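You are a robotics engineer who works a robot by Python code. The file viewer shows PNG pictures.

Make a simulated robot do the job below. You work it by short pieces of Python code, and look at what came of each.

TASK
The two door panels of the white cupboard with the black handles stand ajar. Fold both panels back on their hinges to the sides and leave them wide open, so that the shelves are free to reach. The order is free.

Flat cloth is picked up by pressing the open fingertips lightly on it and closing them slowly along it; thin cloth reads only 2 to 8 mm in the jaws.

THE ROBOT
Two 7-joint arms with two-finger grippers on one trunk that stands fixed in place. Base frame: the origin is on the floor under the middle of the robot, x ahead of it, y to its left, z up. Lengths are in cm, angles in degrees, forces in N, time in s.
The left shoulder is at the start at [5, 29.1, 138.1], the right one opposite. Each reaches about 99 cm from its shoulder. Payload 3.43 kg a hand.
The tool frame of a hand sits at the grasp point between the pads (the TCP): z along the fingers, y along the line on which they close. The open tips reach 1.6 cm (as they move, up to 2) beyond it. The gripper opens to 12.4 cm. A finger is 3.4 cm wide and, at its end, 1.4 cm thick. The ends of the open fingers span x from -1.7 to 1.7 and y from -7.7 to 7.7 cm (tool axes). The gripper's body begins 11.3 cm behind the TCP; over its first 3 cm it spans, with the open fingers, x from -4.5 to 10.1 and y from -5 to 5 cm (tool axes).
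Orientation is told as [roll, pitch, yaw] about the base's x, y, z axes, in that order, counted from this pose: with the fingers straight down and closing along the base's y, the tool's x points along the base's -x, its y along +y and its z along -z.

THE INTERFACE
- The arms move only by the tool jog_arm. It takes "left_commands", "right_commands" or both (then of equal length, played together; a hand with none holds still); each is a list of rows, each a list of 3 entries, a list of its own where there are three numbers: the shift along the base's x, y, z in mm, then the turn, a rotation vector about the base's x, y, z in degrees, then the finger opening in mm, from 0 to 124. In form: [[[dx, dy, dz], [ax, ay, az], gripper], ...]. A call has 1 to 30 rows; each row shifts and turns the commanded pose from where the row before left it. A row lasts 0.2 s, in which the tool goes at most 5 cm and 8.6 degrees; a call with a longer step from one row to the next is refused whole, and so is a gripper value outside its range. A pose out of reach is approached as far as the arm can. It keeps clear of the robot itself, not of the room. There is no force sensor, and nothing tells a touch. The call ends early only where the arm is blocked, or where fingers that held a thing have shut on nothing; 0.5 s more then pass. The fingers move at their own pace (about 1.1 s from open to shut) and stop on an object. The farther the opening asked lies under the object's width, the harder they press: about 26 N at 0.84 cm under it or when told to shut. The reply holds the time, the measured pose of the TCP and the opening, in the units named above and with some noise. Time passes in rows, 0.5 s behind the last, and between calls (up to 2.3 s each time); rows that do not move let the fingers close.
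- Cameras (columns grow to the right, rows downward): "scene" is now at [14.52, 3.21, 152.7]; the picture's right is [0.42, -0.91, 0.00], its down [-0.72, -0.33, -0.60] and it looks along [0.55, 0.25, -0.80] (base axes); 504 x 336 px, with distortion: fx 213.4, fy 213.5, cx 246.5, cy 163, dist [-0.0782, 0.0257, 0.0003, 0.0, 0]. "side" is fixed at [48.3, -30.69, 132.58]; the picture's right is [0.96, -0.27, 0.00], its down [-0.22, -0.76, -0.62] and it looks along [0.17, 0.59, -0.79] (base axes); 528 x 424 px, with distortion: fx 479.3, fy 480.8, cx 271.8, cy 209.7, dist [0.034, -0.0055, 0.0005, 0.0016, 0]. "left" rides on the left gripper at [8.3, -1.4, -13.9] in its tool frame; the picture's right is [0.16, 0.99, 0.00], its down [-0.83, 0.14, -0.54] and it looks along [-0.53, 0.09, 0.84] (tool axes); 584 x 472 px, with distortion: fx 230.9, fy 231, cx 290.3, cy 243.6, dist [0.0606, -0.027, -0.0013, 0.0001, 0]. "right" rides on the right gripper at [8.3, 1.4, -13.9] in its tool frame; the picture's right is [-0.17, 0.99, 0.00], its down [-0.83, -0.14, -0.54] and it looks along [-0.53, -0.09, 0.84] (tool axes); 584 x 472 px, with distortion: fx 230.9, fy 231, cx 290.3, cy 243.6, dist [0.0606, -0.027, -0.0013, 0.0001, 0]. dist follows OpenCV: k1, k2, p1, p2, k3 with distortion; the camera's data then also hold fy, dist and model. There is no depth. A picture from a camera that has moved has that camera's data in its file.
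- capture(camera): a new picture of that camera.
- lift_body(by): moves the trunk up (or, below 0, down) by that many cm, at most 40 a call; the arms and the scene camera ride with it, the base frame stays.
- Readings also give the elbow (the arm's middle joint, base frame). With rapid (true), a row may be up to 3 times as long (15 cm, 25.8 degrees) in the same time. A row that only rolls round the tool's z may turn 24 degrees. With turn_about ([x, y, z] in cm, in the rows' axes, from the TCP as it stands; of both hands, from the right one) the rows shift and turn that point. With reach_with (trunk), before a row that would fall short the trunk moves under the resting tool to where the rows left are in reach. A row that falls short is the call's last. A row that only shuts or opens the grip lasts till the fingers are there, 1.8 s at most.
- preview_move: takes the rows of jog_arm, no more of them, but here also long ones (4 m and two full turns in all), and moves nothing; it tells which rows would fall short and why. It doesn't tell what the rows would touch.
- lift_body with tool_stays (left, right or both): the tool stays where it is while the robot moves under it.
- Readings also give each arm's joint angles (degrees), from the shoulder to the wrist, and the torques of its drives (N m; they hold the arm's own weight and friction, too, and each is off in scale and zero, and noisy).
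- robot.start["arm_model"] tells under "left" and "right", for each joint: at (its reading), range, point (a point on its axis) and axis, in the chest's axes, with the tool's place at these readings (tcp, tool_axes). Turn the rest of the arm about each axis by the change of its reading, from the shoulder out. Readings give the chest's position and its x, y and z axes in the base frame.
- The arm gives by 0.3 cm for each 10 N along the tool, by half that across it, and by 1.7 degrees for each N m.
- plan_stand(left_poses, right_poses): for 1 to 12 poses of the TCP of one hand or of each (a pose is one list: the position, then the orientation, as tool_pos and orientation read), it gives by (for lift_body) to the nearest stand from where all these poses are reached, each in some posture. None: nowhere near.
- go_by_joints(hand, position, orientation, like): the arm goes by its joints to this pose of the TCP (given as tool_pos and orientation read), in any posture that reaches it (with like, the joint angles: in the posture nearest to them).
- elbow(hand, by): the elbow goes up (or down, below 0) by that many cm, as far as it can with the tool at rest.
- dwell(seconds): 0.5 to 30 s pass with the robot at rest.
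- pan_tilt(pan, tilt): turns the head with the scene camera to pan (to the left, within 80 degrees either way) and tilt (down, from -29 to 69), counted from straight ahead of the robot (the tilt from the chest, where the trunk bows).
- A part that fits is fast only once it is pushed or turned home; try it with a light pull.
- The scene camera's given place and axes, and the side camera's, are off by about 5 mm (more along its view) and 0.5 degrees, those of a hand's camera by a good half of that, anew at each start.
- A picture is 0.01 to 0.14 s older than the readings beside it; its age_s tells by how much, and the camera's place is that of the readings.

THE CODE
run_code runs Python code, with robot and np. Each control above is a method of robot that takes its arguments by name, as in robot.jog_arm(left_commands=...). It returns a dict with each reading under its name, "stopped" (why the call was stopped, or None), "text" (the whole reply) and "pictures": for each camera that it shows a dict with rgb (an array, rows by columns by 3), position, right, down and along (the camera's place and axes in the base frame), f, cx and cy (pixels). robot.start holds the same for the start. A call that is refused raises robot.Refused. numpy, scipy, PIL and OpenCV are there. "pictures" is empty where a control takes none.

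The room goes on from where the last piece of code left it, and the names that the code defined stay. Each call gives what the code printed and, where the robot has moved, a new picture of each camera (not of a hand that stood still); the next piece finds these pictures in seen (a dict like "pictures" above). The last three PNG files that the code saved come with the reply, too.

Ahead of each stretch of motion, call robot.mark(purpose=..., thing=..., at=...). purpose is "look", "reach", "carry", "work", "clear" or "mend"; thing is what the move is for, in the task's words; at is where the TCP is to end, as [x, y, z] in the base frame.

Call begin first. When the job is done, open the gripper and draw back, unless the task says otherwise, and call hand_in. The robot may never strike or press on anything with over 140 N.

Request:
begin()

```text
The code runs in /workdir/runs/start0.
time_s: 0.0
left_tool_pos: [38.67, 40.42, 72.32]
left_orientation: [0.0, 0.0, 0.0]
left_finger_gap: 12.41
left_joint angles: [14.5, -1.6, 19.3, 95.9, -3.4, -91.1, -16.0]
left_joint torques: [7.72, 2.55, -0.3, 9.27, -0.01, -0.1, -0.04]
left_elbow: [4.92, 29.16, 99.48]
right_tool_pos: [35.56, -0.91, 77.25]
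right_orientation: [0.1, -0.1, 0.0]
right_finger_gap: 12.42
right_joint angles: [21.7, -2.9, -42.0, 94.1, -2.1, -97.9, 44.1]
right_joint torques: [9.21, -8.51, -0.6, 9.89, -0.12, -0.01, -0.03]
right_elbow: [9.05, -24.9, 99.81]
trunk travel left (down, up): [-52.8, 6.3]
chest position: [3.1, -0.04, 138.63]
chest axes: [[0.9458, -0.0004, -0.3247], [0.0004, 1.0, 0.0], [0.3247, -0.0001, 0.9458]]
head pan, tilt: [24.9, 52.8]
at 0 s; pictures: scene, right, left, side
```

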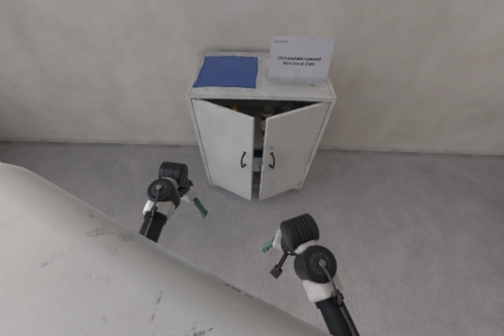

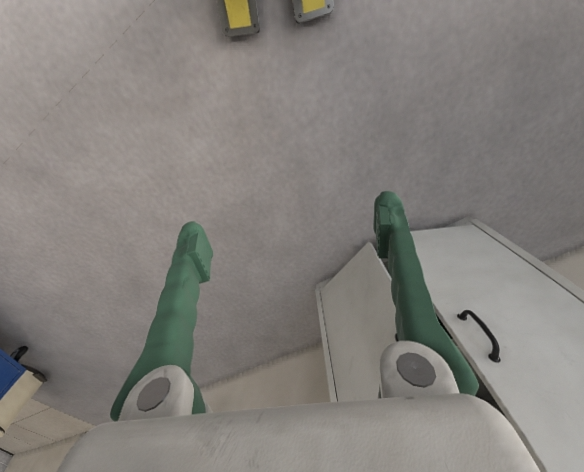

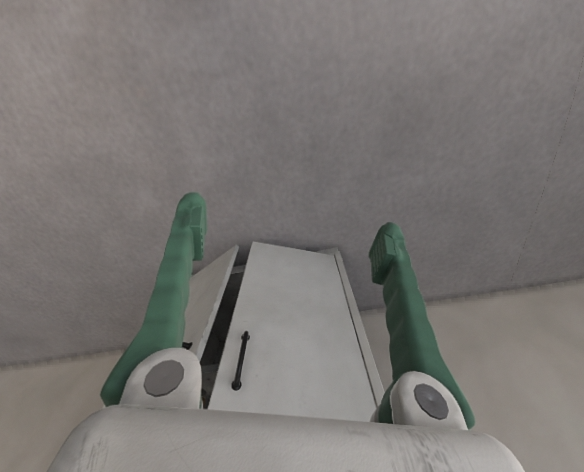

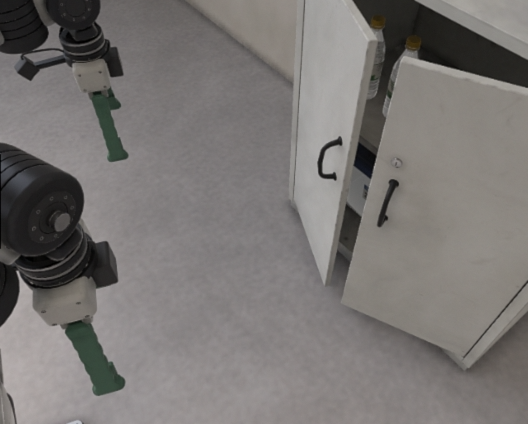

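```python
import cv2, json
from PIL import Image
S=robot.start
print(S.keys())
for k,p in S['pictures'].items():
    print(k,{a:b for a,b in p.items() if a!='rgb'})
    Image.fromarray(p['rgb']).save(f'{k}0.png')
print(S['arm_model'])
def up(img,box,s,name):
    x0,y0,x1,y1=box
    c=Image.fromarray(img[y0:y1,x0:x1]).resize(((x1-x0)*s,(y1-y0)*s),Image.BICUBIC)
    c.save(name)
P=S['pictures']
up(P['scene']['rgb'],(170,20,350,220),5,'a.png')
up(P['side']['rgb'],(260,0,528,400),3,'b.png')
```

```text
dict_keys(['stopped', 'text', 'time_s', 'left_tool_pos', 'left_orientation', 'left_finger_gap', 'left_joint angles', 'left_joint torques', 'left_elbow', 'right_tool_pos', 'right_orientation', 'right_finger_gap', 'right_joint angles', 'right_joint torques', 'right_elbow', 'trunk travel left (down, up)', 'chest position', 'chest axes', 'head pan, tilt', 'pictures', 'arm_model'])
scene {'position': array([ 14.52,   3.21, 152.7 ]), 'right': array([ 0.4199, -0.9076,  0.    ]), 'down': array([-0.7228, -0.3344, -0.6047]), 'along': array([ 0.5488,  0.2539, -0.7964]), 'f': 213.4, 'cx': 246.5, 'cy': 163.0, 'fy': 213.5, 'dist': array([-0.0782,  0.0257,  0.0003,  0.    ,  0.    ]), 'model': 'radial', 'age_s': 0.051}
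right {'position': array([27.01,  0.41, 91.07]), 'right': array([0.1672, 0.9859, 0.001 ]), 'down': array([ 0.8295, -0.1412,  0.5403]), 'along': array([ 0.5328, -0.0895, -0.8415]), 'f': 230.9, 'cx': 290.3, 'cy': 243.6, 'fy': 231.0, 'dist': array([ 0.0606, -0.027 , -0.0013,  0.0001,  0.    ]), 'model': 'radial', 'age_s': 0.046}
left {'position': array([30.48, 38.98, 86.18]), 'right': array([-0.1636,  0.9865, -0.001 ]), 'down': array([0.8304, 0.1383, 0.5397]), 'along': array([ 0.5326,  0.0875, -0.8418]), 'f': 230.9, 'cx': 290.3, 'cy': 243.6, 'fy': 231.0, 'dist': array([ 0.0606, -0.027 , -0.0013,  0.0001,  0.    ]), 'model': 'radial', 'age_s': 0.041}
side {'position': array([ 48.3 , -30.69, 132.58]), 'right': array([ 0.9617, -0.2741,  0.    ]), 'down': array([-0.216 , -0.758 , -0.6155]), 'along': array([ 0.1687,  0.5919, -0.7881]), 'f': 479.3, 'cx': 271.8, 'cy': 209.7, 'fy': 480.8, 'dist': array([ 0.034 , -0.0055,  0.0005,  0.0016,  0.    ]), 'model': 'radial', 'age_s': 0.118}
{'left': {'at': [14.49, -1.64, 19.32, 95.86, -3.43, -91.11, -15.97], 'range': [[-66.0, 170.0], [-23.0, 147.0], [-147.0, 147.0], [2.0, 144.0], [-84.0, 84.0], [-115.0, 115.0], [-172.0, 172.0]], 'point': [[2.0, 21.6, 0.0], [2.0, 29.1, 0.0], [4.89, 28.77, -11.17], [14.57, 29.06, -36.51], [40.02, 38.2, -30.6], [47.27, 40.41, -27.95], [49.05, 40.41, -33.15]], 'axis': [[0.0, -1.0, 0.0], [0.9682, 0.0, 0.2502], [-0.2501, 0.0285, 0.9678], [0.3135, -0.9433, 0.1089], [-0.3423, -0.0054, 0.9396], [0.2599, -0.9615, 0.0892], [-0.3247, 0.0, 0.9458]], 'slides': [False, False, False, False, False, False, False], 'tcp': [55.22, 40.41, -51.12], 'tool_axes': [[-0.9458, 0.0004, -0.3247], [0.0004, 1.0, 0.0001], [0.3247, 0.0, -0.9458]]}, 'right': {'at': [21.67, -2.87, -41.97, 94.08, -2.08, -97.95, 44.12], 'range': [[-66.0, 170.0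], [-23.0, 147.0], [-147.0, 147.0], [2.0, 144.0], [-84.0, 84.0], [-115.0, 115.0], [-172.0, 172.0]], 'point': [[2.0, -21.61, 0.0], [2.0, -29.1, 0.0], [6.26, -28.52, -10.72], [18.37, -25.03, -34.74], [37.59, -6.5, -27.44], [42.63, -0.97, -24.53], [44.42, -0.96, -29.73]], 'axis': [[0.0, -1.0, 0.0], [-0.9293, 0.0, -0.3692], [0.3687, 0.05, -0.9282], [0.6352, -0.7426, 0.2123], [0.4161, 0.0975, -0.9041], [0.6584, -0.7181, 0.2256], [0.3254, 0.0012, -0.9456]], 'slides': [False, False, False, False, False, False, False], 'tcp': [50.6, -0.94, -47.69], 'tool_axes': [[-0.9456, 0.0002, -0.3254], [-0.0002, 1.0, 0.0012], [0.3254, 0.0012, -0.9456]]}}
at 0 s; pictures: side0.png, a.png, b.png
```

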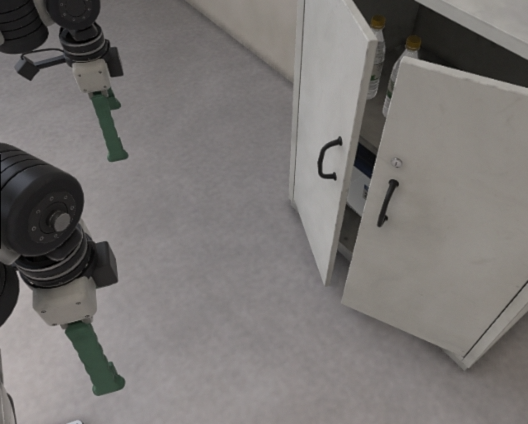

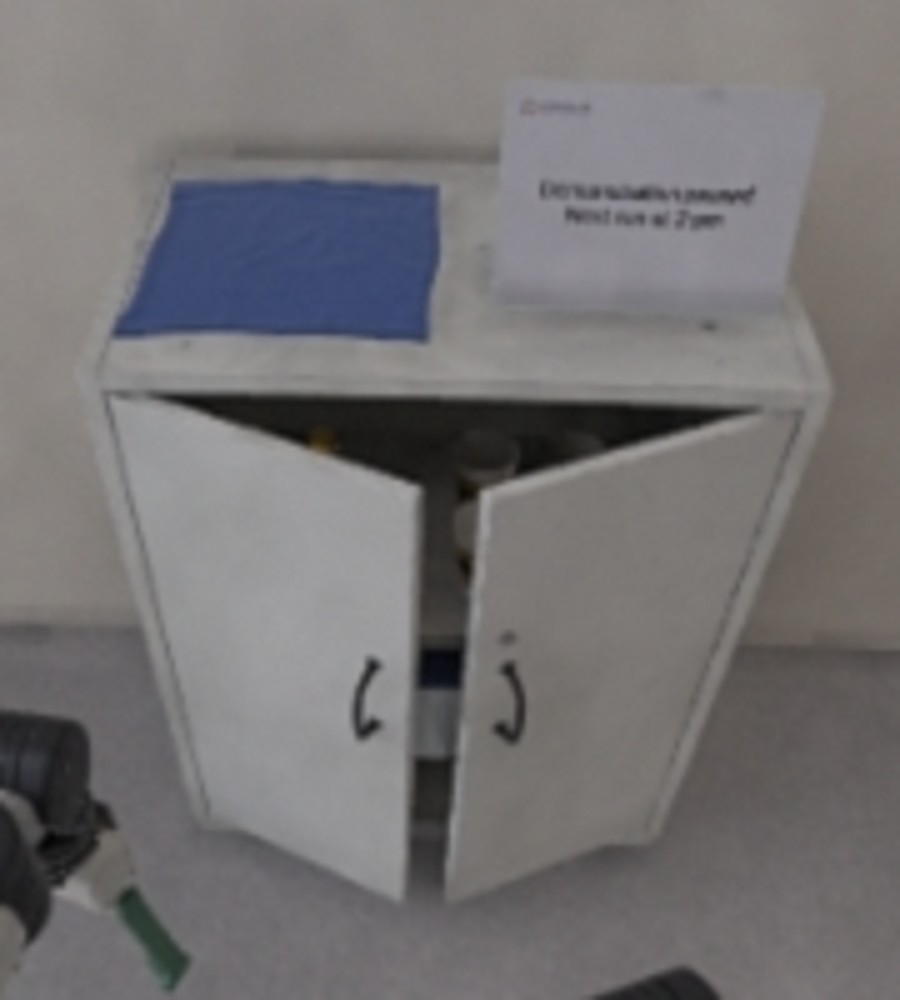

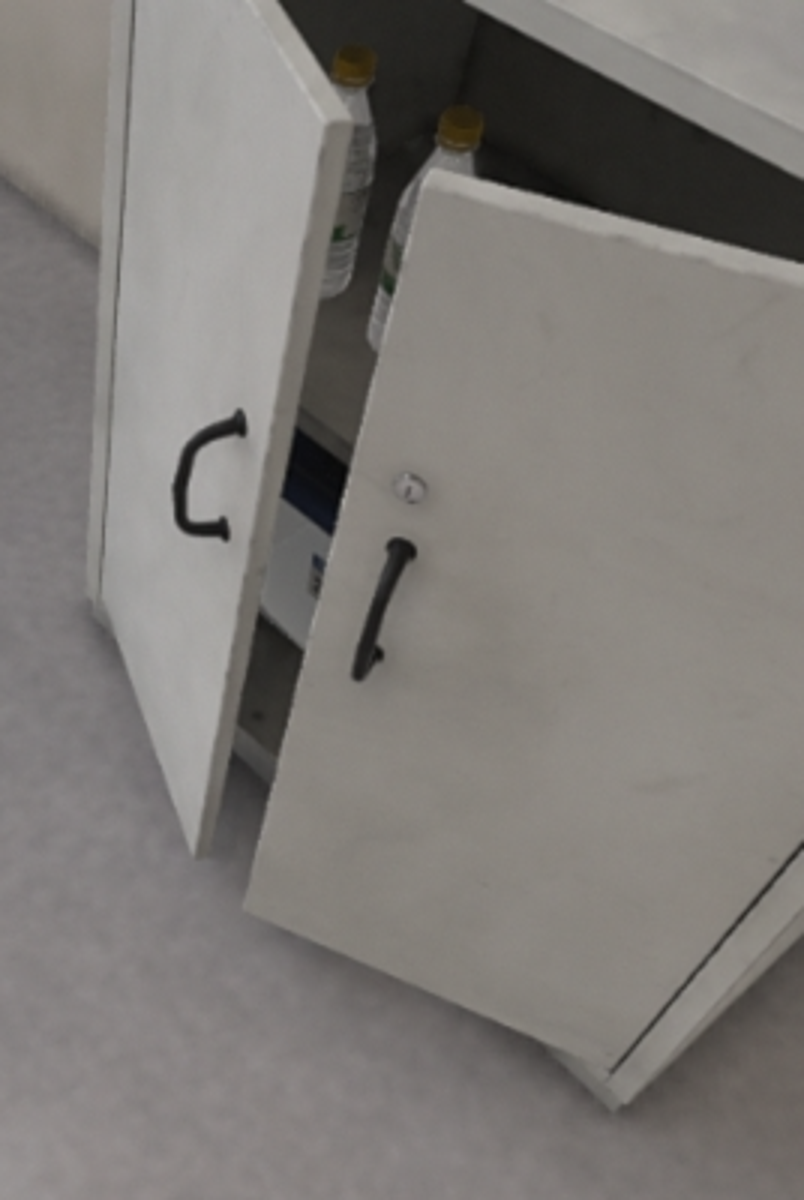

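```python
def ray(p,u,v):
    K=np.array([[p['f'],0,p['cx']],[0,p['fy'],p['cy']],[0,0,1]])
    x,y=cv2.undistortPointsIter(np.array([[[u,v]]],float),K,np.array(p['dist'],float),None,None,(3,100,1e-9))[0,0]
    d=x*np.array(p['right'])+y*np.array(p['down'])+np.array(p['along'])
    return np.array(p['position'],float),d/np.linalg.norm(d)
def proj(p,X):
    X=np.atleast_2d(np.array(X,float))-p['position']
    c=np.stack([X@p['right'],X@p['down'],X@p['along']],1)
    K=np.array([[p['f'],0,p['cx']],[0,p['fy'],p['cy']],[0,0,1]])
    uv,_=cv2.projectPoints(c,np.zeros(3),np.zeros(3),K,np.array(p['dist'],float))
    return uv[:,0]
def tri(obs):
    A=np.zeros((3,3));b=np.zeros(3)
    for p,u,v in obs:
        o,d=ray(p,u,v);M=np.eye(3)-np.outer(d,d);A+=M;b+=M@o
    X=np.linalg.solve(A,b)
    return X,[np.round(proj(p,X)[0]-[u,v],1) for p,u,v in obs]
def onz(p,u,v,z):
    o,d=ray(p,u,v);return o+d*(z-o[2])/d[2]
sc=lambda u,v:(P['scene'],170+(u+.5)/5-.5,20+(v+.5)/5-.5)
sd=lambda u,v:(P['side'],260+(u+.5)/3-.5,(v+.5)/3-.5)
pts={'Ltop':[sc(417,487),sd(328,124)],'Rtop':[sc(484,493),sd(426,180)],'Lbot':[sc(403,900),sd(197,857)],'Rbot':[sc(448,902),sd(245,909)],
'LhT':[sc(374,664),sd(240,423)],'LhB':[sc(375,726),sd(224,529)],'RhT':[sc(508,668),sd(402,550)],'RhB':[sc(500,731),sd(374,657)],'lock':[sc(507,638),sd(410,488)],
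'Rhingebot':[sc(648,832),sd(610,1073)],'Lhingebot':[sc(212,815),sd(103,605)],'Rfoot':[sc(657,845),sd(622,1110)]}
for k,o in pts.items():
    X,e=tri(o);print(k,X.round(1),e)
up(P['scene']['rgb'],(260,30,345,95),12,'a.png')
up(P['left']['rgb'],(170,220,410,430),4,'b.png')
up(P['right']['rgb'],(300,190,584,472),4,'c.png')
```

```text
Ltop [82.7 31.6 88.6] [array([-0.1,  1.5]), array([ 2.6, -3.8])]
Rtop [85.9 26.3 87.8] [array([-0.1,  0.8]), array([ 1.5, -2.1])]
Lbot [82.7 31.6  9.1] [array([0.2, 1. ]), array([ 1.4, -2.1])]
Rbot [85.4 25.4  8.7] [array([0.2, 1.1]), array([ 1.6, -2.4])]
LhT [82.2 35.8 62.7] [array([0. , 0.8]), array([ 1.2, -1.7])]
LhB [82.1 35.7 51.7] [array([0. , 0.5]), array([ 0.8, -1. ])]
RhT [88.4 22.4 62.1] [array([0. , 0.7]), array([ 1.3, -1.6])]
RhB [88.6 22.3 50.4] [array([0. , 0.4]), array([ 0.7, -1. ])]
lock [87.9 22.8 67.5] [array([-0. ,  0.6]), array([ 1.1, -1.4])]
Rhingebot [110.    1.7   8.9] [array([0.1, 0.6]), array([ 1. , -1.4])]
Lhingebot [84.2 65.7  7.3] [array([0.1, 1.3]), array([ 1.8, -2.6])]
Rfoot [111.7  -0.3   3.8] [array([0.1, 0.5]), array([ 0.8, -1.1])]
at 0 s; pictures: a.png, b.png, c.png
```

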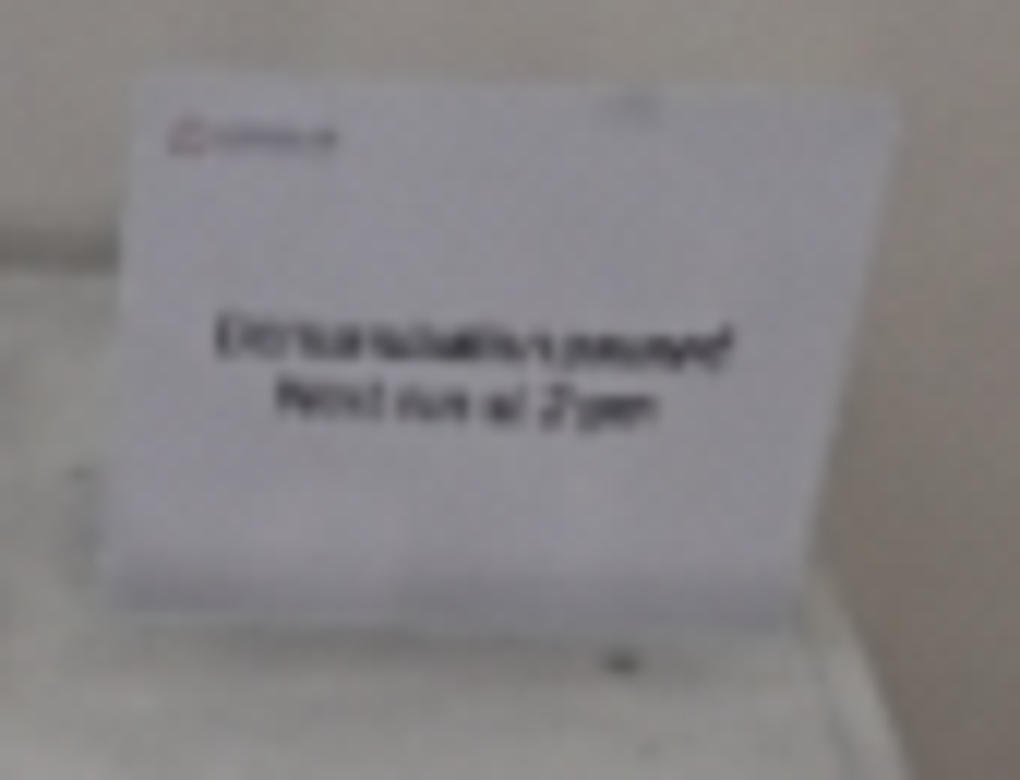

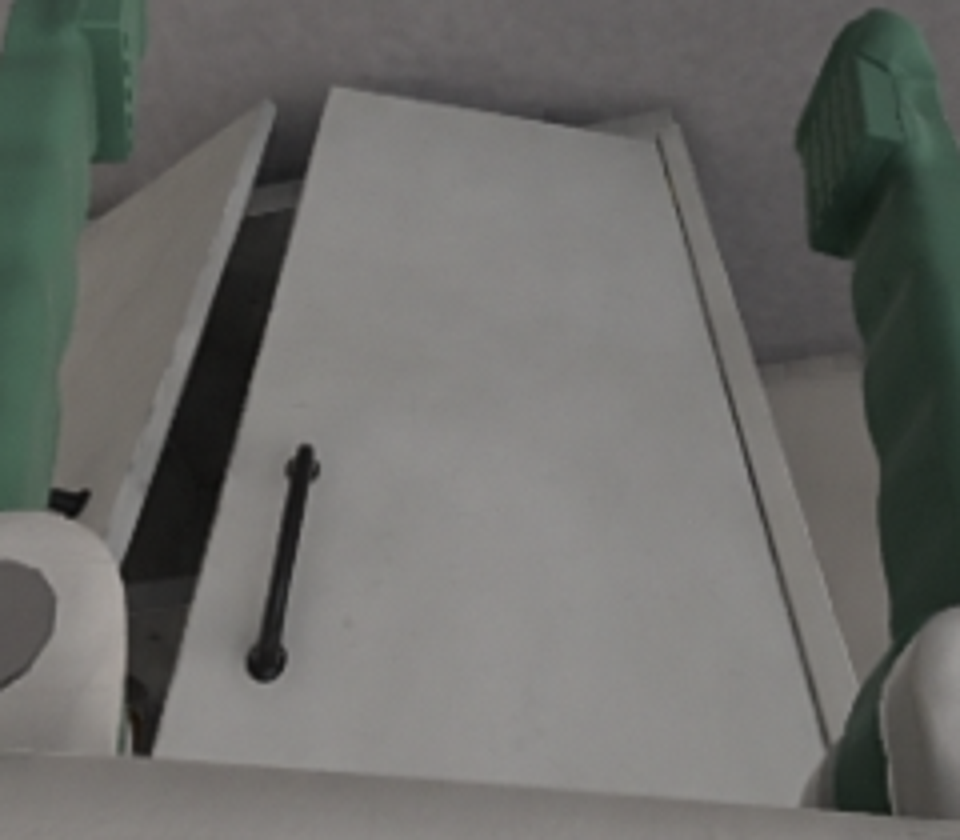

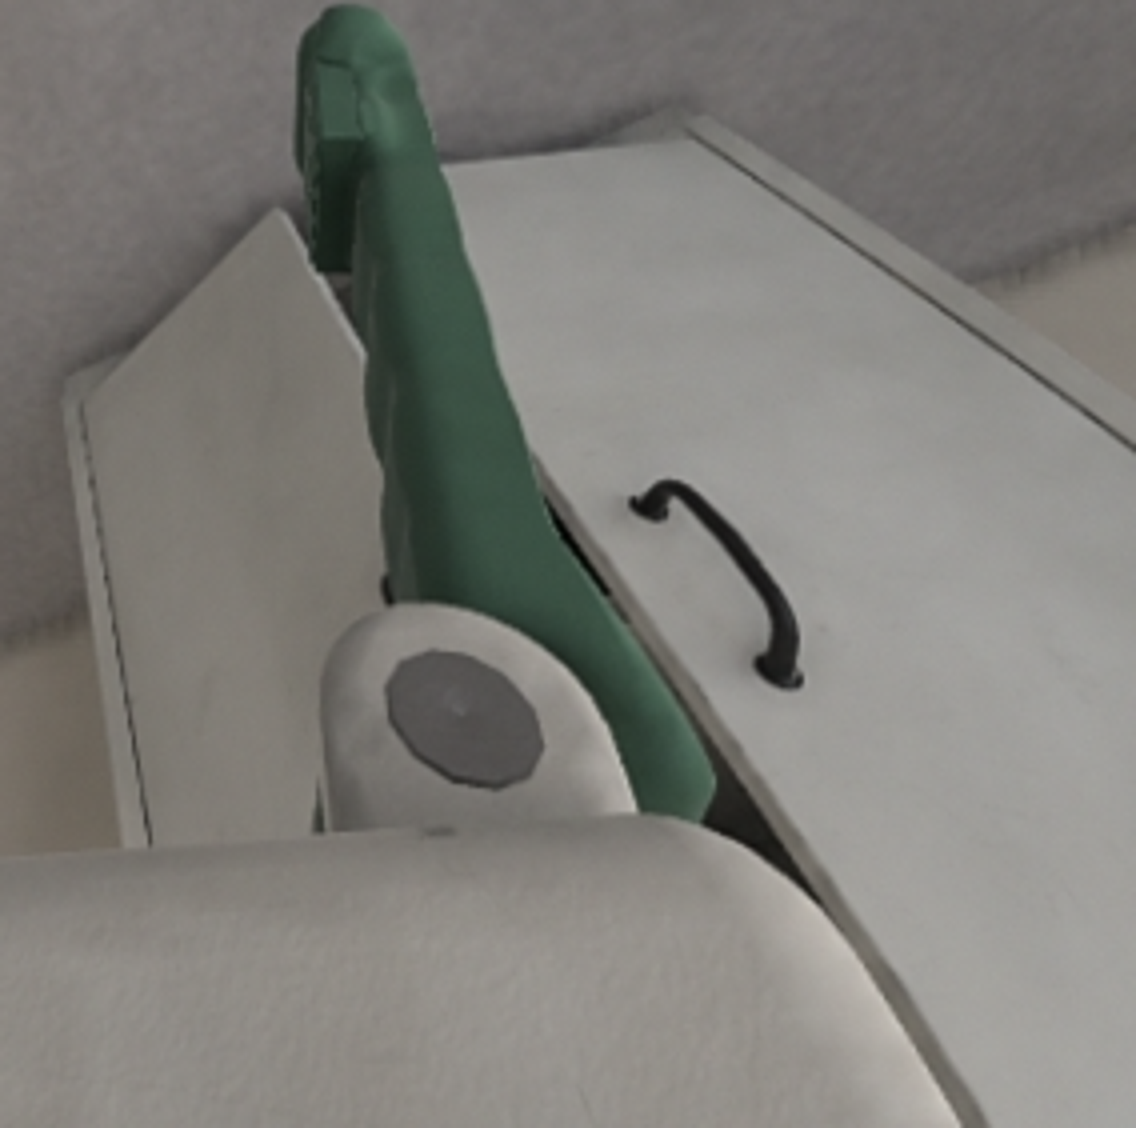

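```python
lf=lambda u,v:(P['left'],170+(u+.5)/4-.5,220+(v+.5)/4-.5)
rt=lambda u,v:(P['right'],300+(u+.5)/4-.5,190+(v+.5)/4-.5)
pts['Lbot']+= [lf(331,87)]
pts['Rbot']+= [lf(262,99),rt(276,207)]
pts['LhT']+=[lf(267,662),rt(779,670)]
pts['LhB']+=[lf(302,468),rt(649,507)]
pts['Lhingebot']+=[lf(657,139),rt(686,130)]
pts['Rhingebot']+=[rt(80,402)]
pts['Rfoot']+=[rt(65,380)]
pts['Lfoot']=[lf(672,112),rt(690,108),sd(97,622)]
for k,o in pts.items():
    X,e=tri(o);print(k,X.round(1),e)
from scipy.optimize import least_squares
from scipy.spatial.transform import Rotation as Rot
names=['scene','side','left','right']
def nm(p): return [k for k in names if P[k] is p][0]
pts['Lhingetop']=[sc(107,392)];pts['Rhingetop']=[sc(803,409)]
def cam(k,x):
    i=names.index(k);d=x[i*6:i*6+6];R=Rot.from_rotvec(np.radians(d[3:])).as_matrix();p=dict(P[k])
    p['position']=p['position']+d[:3]
    for a in('right','down','along'):p[a]=R@p[a]
    return p
def model(y):
    Lh=y[0:2];Rh=y[2:4];Le=y[4:6];Re=y[6:8];zb,zt=y[8:10];Lk=y[10:12];Rk=y[12:14];z0,z1=y[14:16]
    return {'Ltop':[*Le,zt],'Lbot':[*Le,zb],'Rtop':[*Re,zt],'Rbot':[*Re,zb],'Lhingebot':[*Lh,zb],'Lhingetop':[*Lh,zt],'Rhingebot':[*Rh,zb],'Rhingetop':[*Rh,zt],'LhT':[*Lk,z1],'LhB':[*Lk,z0],'RhT':[*Rk,z1],'RhB':[*Rk,z0]}
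def res(x):
    M=model(x[24:]);r=[]
    for k,X in M.items():
        for p,u,v in pts[k]: r+=list((proj(cam(nm(p),x),X)[0]-[u,v])/0.6)
    for i,s in enumerate([1,1,.6,.6]): r+=list(x[i*6:i*6+3]/(.45*s))+list(x[i*6+3:i*6+6]/(.4*s))
    return np.array(r)
x0=np.r_[np.zeros(24),84,65,110,2,82,31,86,26,8,88,82,35,88,22,51,62]
sol=least_squares(res,x0);print(sol.cost);print(sol.x[:24].reshape(4,6).round(2));M=model(sol.x[24:])
for k in M:print(k,np.round(M[k],1))
print(np.sqrt(np.diag(np.linalg.inv(sol.jac.T@sol.jac)))[24:].round(2))
y=sol.x[24:]
print(np.linalg.norm(y[0:2]-y[2:4]),np.linalg.norm(y[0:2]-y[4:6]),np.linalg.norm(y[6:8]-y[2:4]))
for a,b in((y[0:2],y[2:4]),(y[0:2],y[4:6]),(y[2:4],y[6:8])):print(np.degrees(np.arctan2(*(b-a)[::-1])))
C={k:cam(k,sol.x) for k in names}
```

```text
Ltop [82.7 31.6 88.6] [array([-0.1,  1.5]), array([ 2.6, -3.8])]
Rtop [85.9 26.3 87.8] [array([-0.1,  0.8]), array([ 1.5, -2.1])]
Lbot [83.  32.1  7.2] [array([-0.3,  1.6]), array([ 1.1, -0.5]), array([0.2, 2.2])]
Rbot [85.5 25.4  6.9] [array([0.1, 2.1]), array([1.3, 0.5]), array([0.6, 1.6]), array([1.6, 1. ])]
LhT [82.9 36.4 61.1] [array([-0.4,  1.3]), array([2.4, 1.2]), array([0.5, 1.4]), array([2.3, 1.8])]
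LhB [82.8 36.3 50. ] [array([-0.4,  1. ]), array([1.8, 1.5]), array([0.3, 1.5]), array([1.8, 0.9])]
RhT [88.4 22.4 62.1] [array([0. , 0.7]), array([ 1.3, -1.6])]
RhB [88.6 22.3 50.4] [array([0. , 0.4]), array([ 0.7, -1. ])]
lock [87.9 22.8 67.5] [array([-0. ,  0.6]), array([ 1.1, -1.4])]
Rhingebot [111.    1.7   6.5] [array([-0.2,  1.1]), array([1.7, 0.9]), array([1.2, 1.1])]
Lhingebot [85.  67.1  4.2] [array([-0.4,  1.9]), array([ 2.4, -0.5]), array([0. , 0.5]), array([1.5, 1.3])]
Rfoot [113.6  -0.   -0.2] [array([-0.6,  1. ]), array([1.7, 1.3]), array([0.7, 1.4])]
Lfoot [84.3 69.3 -0.8] [array([-0.3,  0.3]), array([-1.2, -0.8]), array([ 0. , -1.6])]
22.717396302367703
[[-0.18 -0.25 -0.11 -0.12  0.41  0.14]
 [-0.17 -0.41 -0.16  0.16  0.01 -0.03]
 [ 0.18  0.01  0.03  0.01 -0.09  0.03]
 [-0.05  0.23  0.07  0.28 -0.13  0.07]]
Ltop [82.6 31.9 87.7]
Lbot [82.6 31.9  6.7]
Rtop [85.2 25.6 87.7]
Rbot [85.2 25.6  6.7]
Lhingebot [83.3 65.7  6.7]
Lhingetop [83.3 65.7 87.7]
Rhingebot [110.4   1.9   6.7]
Rhingetop [110.4   1.9  87.7]
LhT [82.3 36.3 61.4]
LhB [82.3 36.3 50.3]
RhT [88.2 22.2 61.4]
RhB [88.2 22.2 50.3]
[0.53 0.54 0.62 0.34 0.47 0.36 0.47 0.33 0.8  0.31 0.44 0.29 0.45 0.28
 0.42 0.35]
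69.32345118591402 33.81344907084765 34.52039210415349
-67.03632472171198
-91.27578022032797
136.69960522414627
at 0 s; pictures: none, as the robot has not moved
```

```python
HL=np.array([83.4,66.0]);HR=np.array([110.3,1.9]);YAW=23.0
R0=np.diag([-1.,1,-1])
def ori2R(o): return Rot.from_euler('xyz',o,degrees=True).as_matrix()@R0
def R2ori(R): return Rot.from_matrix(R@R0).as_euler('xyz',degrees=True)
def door(side,a):
    # u: hinge->free edge, n: outer normal
    if side=='L':
        t=np.radians(YAW-90-a);u=np.array([np.cos(t),np.sin(t),0]);n=np.array([u[1],-u[0],0]);H=HL
    else:
        t=np.radians(YAW+90+a);u=np.array([np.cos(t),np.sin(t),0]);n=np.array([-u[1],u[0],0]);H=HR
    return np.r_[H,0],u,n
def Rzy(z,y):
    z=np.array(z,float);z/=np.linalg.norm(z);y=np.array(y,float);y-=z*(y@z);y/=np.linalg.norm(y);return np.stack([np.cross(y,z),y,z],1)
def pose(p,R): return [float(v) for v in np.round(np.r_[p,R2ori(R)],2)]
def ps(**k):
    try:
        r=robot.plan_stand(**k);return r['text']
    except Exception as e: return 'ERR '+str(e)
for side in 'LR':
  for a in (24,60,90,120):
    H,u,n=door(side,a)
    p=H+u*31-n*.9+[0,0,85.5]
    R=Rzy([0,0,-1],n)
    p2=H+u*30+n*3.2+[0,0,56];R2=Rzy(-n+[0,0,-.4],u if side=='R' else -u)
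    for hand in ('left','right'):
        if side=='L' and hand=='right':continue
        print(side,a,hand,'top',p.round(0),ps(**{hand+'_poses':[pose(p,R)]}))
        print(side,a,hand,'handle',p2.round(0),ps(**{hand+'_poses':[pose(p2,R2)]}))
```

```text
L 24 left top [84. 35. 86.] by: -40.0
L 24 left handle [80. 36. 56.] by: -40.0
L 60 left top [65. 41. 86.] by: -20.0
L 60 left handle [63. 44. 56.] by: -40.0
L 90 left top [55. 53. 86.] by: -10.0
L 90 left handle [55. 57. 56.] by: -50.0
L 120 left top [53. 69. 86.] by: -20.0
L 120 left handle [54. 73. 56.] by: None
R 24 left top [88. 24. 86.] by: None
R 24 left handle [86. 20. 56.] by: -50.0
R 24 right top [88. 24. 86.] by: None
R 24 right handle [86. 20. 56.] by: -50.0
R 60 left top [80.  7. 86.] by: None
R 60 left handle [80.  2. 56.] by: None
R 60 right top [80.  7. 86.] by: None
R 60 right handle [80.  2. 56.] by: -50.0
R 90 left top [81. -9. 86.] by: None
R 90 left handle [ 84. -13.  56.] by: None
R 90 right top [81. -9. 86.] by: None
R 90 right handle [ 84. -13.  56.] by: None
R 120 left top [ 91. -22.  86.] by: None
R 120 left handle [ 95. -24.  56.] by: None
R 120 right top [ 91. -22.  86.] by: None
R 120 right handle [ 95. -24.  56.] by: None
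at 1 s; pictures: scene, side
```

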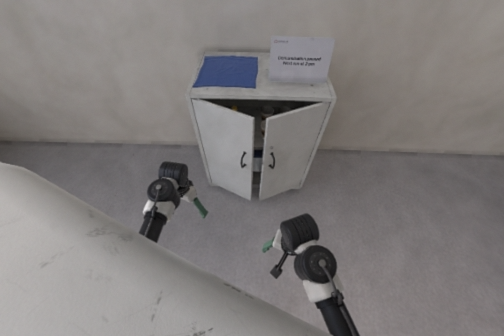

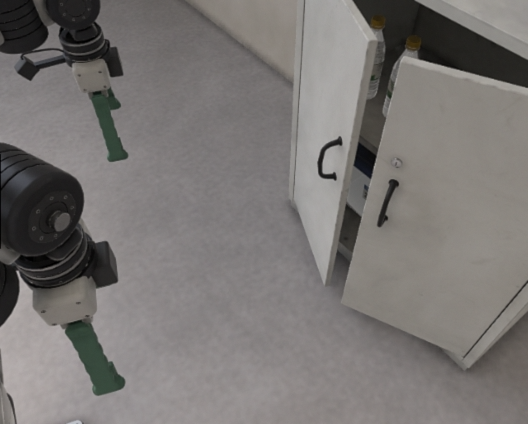

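```python
AM=S['arm_model']
def fk(hand,q,chest):
    m=AM[hand];R=np.eye(3);t=np.zeros(3);pp=[];ax=[]
    for i in range(7):
        a=np.array(m['axis'][i]);a/=np.linalg.norm(a);p=np.array(m['point'][i])
        pp.append(R@p+t);ax.append(R@a)
        Ri=Rot.from_rotvec(a*np.radians(q[i]-m['at'][i])).as_matrix()
        t=R@(p-Ri@p)+t;R=R@Ri
    cp,cR=chest
    return cp+cR@(R@np.array(m['tcp'])+t),cR@R@np.array(m['tool_axes']).T,np.array([cp+cR@p for p in pp]),np.array([cR@a for a in ax])
def chest_of(r): return np.array(r['chest position']),np.array(r['chest axes']).T
ch0=chest_of(S)
for h in('left','right'):
    p,R,pp,ax=fk(h,S[h+'_joint angles'],ch0);print(p.round(1),R.round(2),pp.round(1))
for e in (2,5,10,20,30):
    p,R,pp,ax=fk('left',[0,0,0,e,0,0,0],(np.zeros(3),np.eye(3)));print(e,np.linalg.norm(pp[5]-pp[1]),np.linalg.norm(p-pp[5]))
print(pp.round(1),ax.round(2),p.round(1))
def by_for(w,el):
    z=np.array([np.cos(el),0,-np.sin(el)]);R=Rzy(z,[0,1,0])
    return robot.plan_stand(left_poses=[pose(w+24.5*z,R)])['by']
out={}
for zz in (100,80,60,40):
    row=[]
    for xx in np.arange(60,101,2.0) if zz>40 else np.arange(40,90,2.5):
        row.append((xx,by_for(np.array([xx,29.1,zz]),np.radians(30))))
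    out[zz]=row;print(zz,[(float(a),b) for a,b in row])
```

```text
[38.8 40.4 72.4] [[-1.  0.  0.]
 [ 0.  1.  0.]
 [-0.  0. -1.]] [[  5.   21.6 138. ]
 [  5.   29.1 138. ]
 [  4.1  28.7 126.5]
 [  5.   29.   99.4]
 [ 31.   38.2  96.7]
 [ 38.8  40.4  96.9]
 [ 38.8  40.4  91.4]]
[35.5 -0.9 77.1] [[-1. -0.  0.]
 [-0.  1.  0.]
 [-0.  0. -1.]] [[  5.  -21.7 138. ]
 [  5.  -29.1 138. ]
 [  5.5 -28.6 126.5]
 [  9.2 -25.1  99.8]
 [ 29.7  -6.5 100.5]
 [ 35.5  -1.  101.6]
 [ 35.5  -1.   96.1]]
2 74.1026515373849 24.49594660909995
5 74.21176142072744 24.495946609099917
10 74.28074389602276 24.495946609099953
20 73.9953215822123 24.495946609099928
30 73.14765146345653 24.49594660909993
[[  2.   21.6   0. ]
 [  2.   29.1   0. ]
 [  2.   29.1 -11.5]
 [  5.2  29.1 -38.5]
 [ 16.2  29.1 -63.9]
 [ 20.2  29.1 -70.8]
 [ 22.9  29.1 -75.6]] [[ 0.   -1.    0.  ]
 [ 1.    0.   -0.  ]
 [ 0.   -0.    1.  ]
 [-0.   -1.   -0.  ]
 [ 0.87 -0.    0.5 ]
 [-0.   -1.    0.  ]
 [-0.5   0.    0.87]] [ 32.4  29.1 -92.1]
100 [(60.0, -10.0), (62.0, -20.0), (64.0, -20.0), (66.0, -20.0), (68.0, -30.0), (70.0, -30.0), (72.0, -40.0), (74.0, -40.0), (76.0, -50.0), (78.0, -50.0), (80.0, -50.0), (82.0, -50.0), (84.0, -50.0), (86.0, -50.0), (88.0, None), (90.0, None), (92.0, None), (94.0, None), (96.0, None), (98.0, None), (100.0, None)]
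80 [(60.0, -30.0), (62.0, -30.0), (64.0, -30.0), (66.0, -40.0), (68.0, -40.0), (70.0, -40.0), (72.0, -40.0), (74.0, -50.0), (76.0, -50.0), (78.0, -50.0), (80.0, -50.0), (82.0, -50.0), (84.0, -50.0), (86.0, -50.0), (88.0, None), (90.0, None), (92.0, None), (94.0, None), (96.0, None), (98.0, None), (100.0, None)]
60 [(60.0, -40.0), (62.0, -40.0), (64.0, -50.0), (66.0, -50.0), (68.0, -50.0), (70.0, -50.0), (72.0, -50.0), (74.0, -50.0), (76.0, -50.0), (78.0, -50.0), (80.0, -50.0), (82.0, -50.0), (84.0, None), (86.0, None), (88.0, None), (90.0, None), (92.0, None), (94.0, None), (96.0, None), (98.0, None), (100.0, None)]
40 [(40.0, -50.0), (42.5, -50.0), (45.0, -50.0), (47.5, -50.0), (50.0, -50.0), (52.5, -50.0), (55.0, -50.0), (57.5, -50.0), (60.0, -50.0), (62.5, -50.0), (65.0, -50.0), (67.5, -50.0), (70.0, -50.0), (72.5, None), (75.0, None), (77.5, None), (80.0, None), (82.5, None), (85.0, None), (87.5, None)]
at 1 s; pictures: scene, side
```

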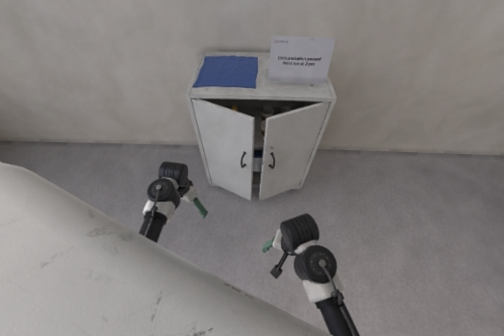

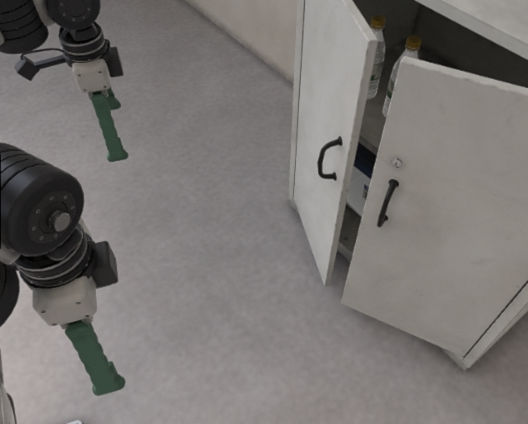

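```python
from scipy.spatial.transform import Slerp
from scipy.interpolate import CubicSpline
cmd={h:[np.array(S[h+'_tool_pos']),ori2R(S[h+'_orientation']),124.] for h in('left','right')}
def ease(n,acc=.25):
    t=(np.arange(n)+.5)/n;v=np.minimum(1,np.minimum(t,1-t)/acc);return np.cumsum(v)/v.sum()
def bez(Pn,s):
    Pn=[np.array(p,float) for p in Pn]
    while len(Pn)>1:Pn=[a*(1-s)+b*s for a,b in zip(Pn[:-1],Pn[1:])]
    return Pn[0]
def path(h,ctrl,R,g,n,acc=.25):
    p0,Ra,g0=cmd[h];sl=Slerp([0,1],Rot.from_matrix([Ra,R]))
    return [(bez([p0]+list(ctrl),s),sl(min(s,1)).as_matrix(),g0+(g-g0)*s) for s in ease(n,acc)]
def rows(h,ps_):
    p0,Ra,_=cmd[h];out=[]
    for p,R,g in ps_:
        out.append([[float(v) for v in (p-p0)*10],[float(v) for v in Rot.from_matrix(R@Ra.T).as_rotvec(degrees=True)],float(np.clip(g,0,124))]);p0,Ra=p,R
    return out
def kw(**k): return {h+'_commands':rows(h,v) for h,v in k.items()}
def prev(**k):
    K=kw(**k)
    for a,r in K.items():print(a,len(r),'max step',max(np.linalg.norm(x[0]) for x in r).round(1),max(np.linalg.norm(x[1]) for x in r).round(1))
    print(robot.preview_move(**K)['text'])
def go(**k):
    global last
    last=robot.jog_arm(**kw(**k))
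    for h,v in k.items():
        cmd[h]=list(v[-1])
        print(h,'pos',last[h+'_tool_pos'],'err',(np.array(last[h+'_tool_pos'])-cmd[h][0]).round(2),Rot.from_matrix(ori2R(last[h+'_orientation'])@cmd[h][1].T).as_rotvec(degrees=True).round(1),'gap',last[h+'_finger_gap'],'q',last[h+'_joint angles'],'tq',last[h+'_joint torques'])
    if last['stopped']:print('STOPPED',last['text'])
    return last
def Lpose(a,z=85.7,r=29.5,tin=12,tout=6):
    H,u,n=door('L',a)
    zt=np.array([0,0,-1.])-u*np.tan(np.radians(tin))-n*np.tan(np.radians(tout))
    return H+u*r-n*.75+[0,0,z],Rzy(zt,n)
def Rori(psi,pit):
    a,b=np.radians([psi,pit]);return Rzy([np.cos(a)*np.cos(b),np.sin(a)*np.cos(b),-np.sin(b)],[-np.sin(a),np.cos(a),0])
pL,RL=Lpose(24);print(pL,R2ori(RL))
l1=path('left',[[52,39,91],[73,36.6,95]],RL,64,16)
r1=path('right',[[58,3,82]],Rori(0,35),124,16)
prev(left=l1,right=r1)
print(ps(left_poses=[pose(pL,RL),pose(pL+[0,0,7],RL)]))
print(ps(right_poses=[pose([86.8,20.6,83],Rori(-5,10))]))
```

```text
[83.63503978 36.49140369 85.7       ] [ -5.8698112 -12.         89.       ]
left_commands 16 max step 36.1 7.4
right_commands 16 max step 19.4 4.6
every row is in reach
by: -30.0
by: None
at 1 s; pictures: scene, side
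```

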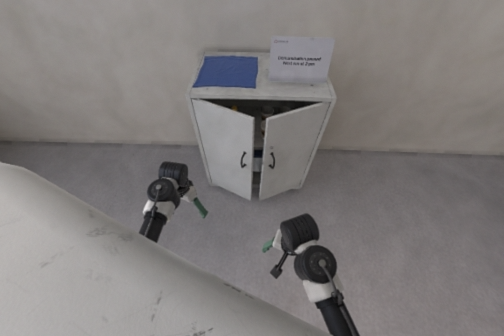

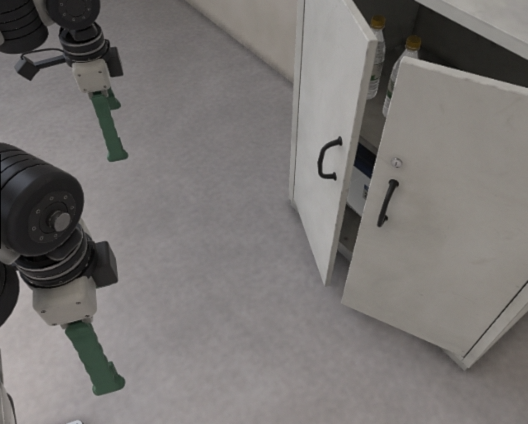

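```python
TH=1.5
def Rhook(a,psi,pit,z=82,g=124,dep=0.5):
    H,u,n=door('R',a);c=H+u*34.3-n*TH+[0,0,z];R=Rori(psi,pit)
    return c-R[:,1]*g/20+R[:,2]*dep,R
for psi in (-5,0,5,10,15,20,25):
    print(psi,[(pit,z,robot.plan_stand(right_poses=[pose(*Rhook(24,psi,pit,z))])['by']) for pit,z in ((0,82),(15,82),(0,72),(20,72))])
def Rpinch(a,pit,z,r,dpsi=0):
    H,u,n=door('R',a);return H+u*r-n*TH/2+[0,0,z],Rori(-67+a+dpsi,pit)
for a in (24,45,70,90,100,110,120,135):
    print(a,[(h,pit,robot.plan_stand(**{h+'_poses':[pose(*Rpinch(a,pit,84.5,32.3))]})['by']) for h in('left','right') for pit in (15,45)])
```

```text
code7:7: UserWarning: Gimbal lock detected. Setting third angle to zero since it is not possible to uniquely determine all angles.
  print(psi,[(pit,z,robot.plan_stand(right_poses=[pose(*Rhook(24,psi,pit,z))])['by']) for pit,z in ((0,82),(15,82),(0,72),(20,72))])
-5 [(0, 82, None), (15, 82, None), (0, 72, None), (20, 72, None)]
0 [(0, 82, None), (15, 82, None), (0, 72, None), (20, 72, None)]
5 [(0, 82, None), (15, 82, None), (0, 72, None), (20, 72, None)]
10 [(0, 82, None), (15, 82, None), (0, 72, None), (20, 72, None)]
15 [(0, 82, None), (15, 82, -50.0), (0, 72, None), (20, 72, -50.0)]
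20 [(0, 82, -40.0), (15, 82, -50.0), (0, 72, -50.0), (20, 72, -50.0)]
25 [(0, 82, -50.0), (15, 82, -50.0), (0, 72, -50.0), (20, 72, -50.0)]
24 [('left', 15, -40.0), ('left', 45, -50.0), ('right', 15, None), ('right', 45, None)]
45 [('left', 15, -20.0), ('left', 45, -20.0), ('right', 15, None), ('right', 45, None)]
70 [('left', 15, -20.0), ('left', 45, -30.0), ('right', 15, -20.0), ('right', 45, -30.0)]
90 [('left', 15, None), ('left', 45, None), ('right', 15, -20.0), ('right', 45, -20.0)]
100 [('left', 15, None), ('left', 45, None), ('right', 15, -20.0), ('right', 45, -30.0)]
110 [('left', 15, None), ('left', 45, None), ('right', 15, -30.0), ('right', 45, -40.0)]
120 [('left', 15, None), ('left', 45, None), ('right', 15, -50.0), ('right', 45, -50.0)]
135 [('left', 15, None), ('left', 45, None), ('right', 15, None), ('right', 45, None)]
at 1 s; pictures: scene, side
```

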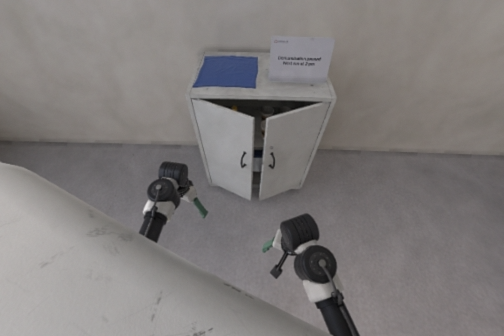

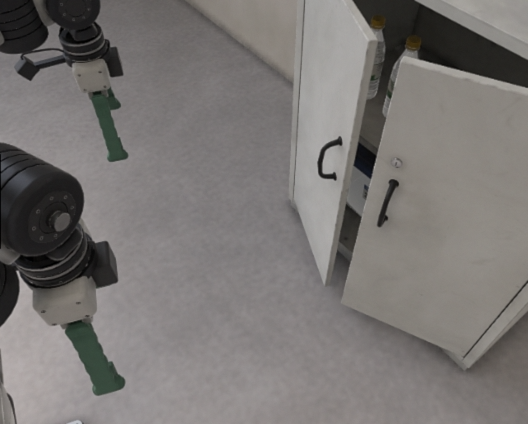

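```python
up(P['left']['rgb'],(80,170,500,450),3,'a.png')
up(P['side']['rgb'],(0,130,200,424),4,'b.png')
up(P['side']['rgb'],(305,125,415,240),9,'c.png')
def onplane(p,u,v,X,n):
    o,d=ray(p,u,v);return o+d*((X-o)@n)/(d@n)
H,u,n=door('L',24);X=np.array(M['LhT'])
for uv in [(779,670),(783,640),(776,605),(750,565),(720,528),(690,497),(670,488),(649,507)]:
    _,a,b=rt(*uv);Q=onplane(C['right'],a,b,X,u);print(round((Q-X)@n,2),Q[2].round(1))
for uv in [(240,423),(205,436),(187,457),(180,490),(183,522),(200,529),(224,529)]:
    _,a,b=sd(*uv);Q=onplane(C['side'],a,b,X,u);print(round((Q-X)@n,2),Q[2].round(1))
```

```text
-0.0 61.4
1.93 60.9
3.37 59.7
3.87 57.6
3.95 55.2
3.69 52.7
2.77 51.3
-0.14 50.3
0.04 61.5
2.58 60.9
3.76 59.1
4.01 55.8
3.48 52.2
2.02 51.0
0.03 50.4
at 1 s; pictures: a.png, b.png, c.png
```

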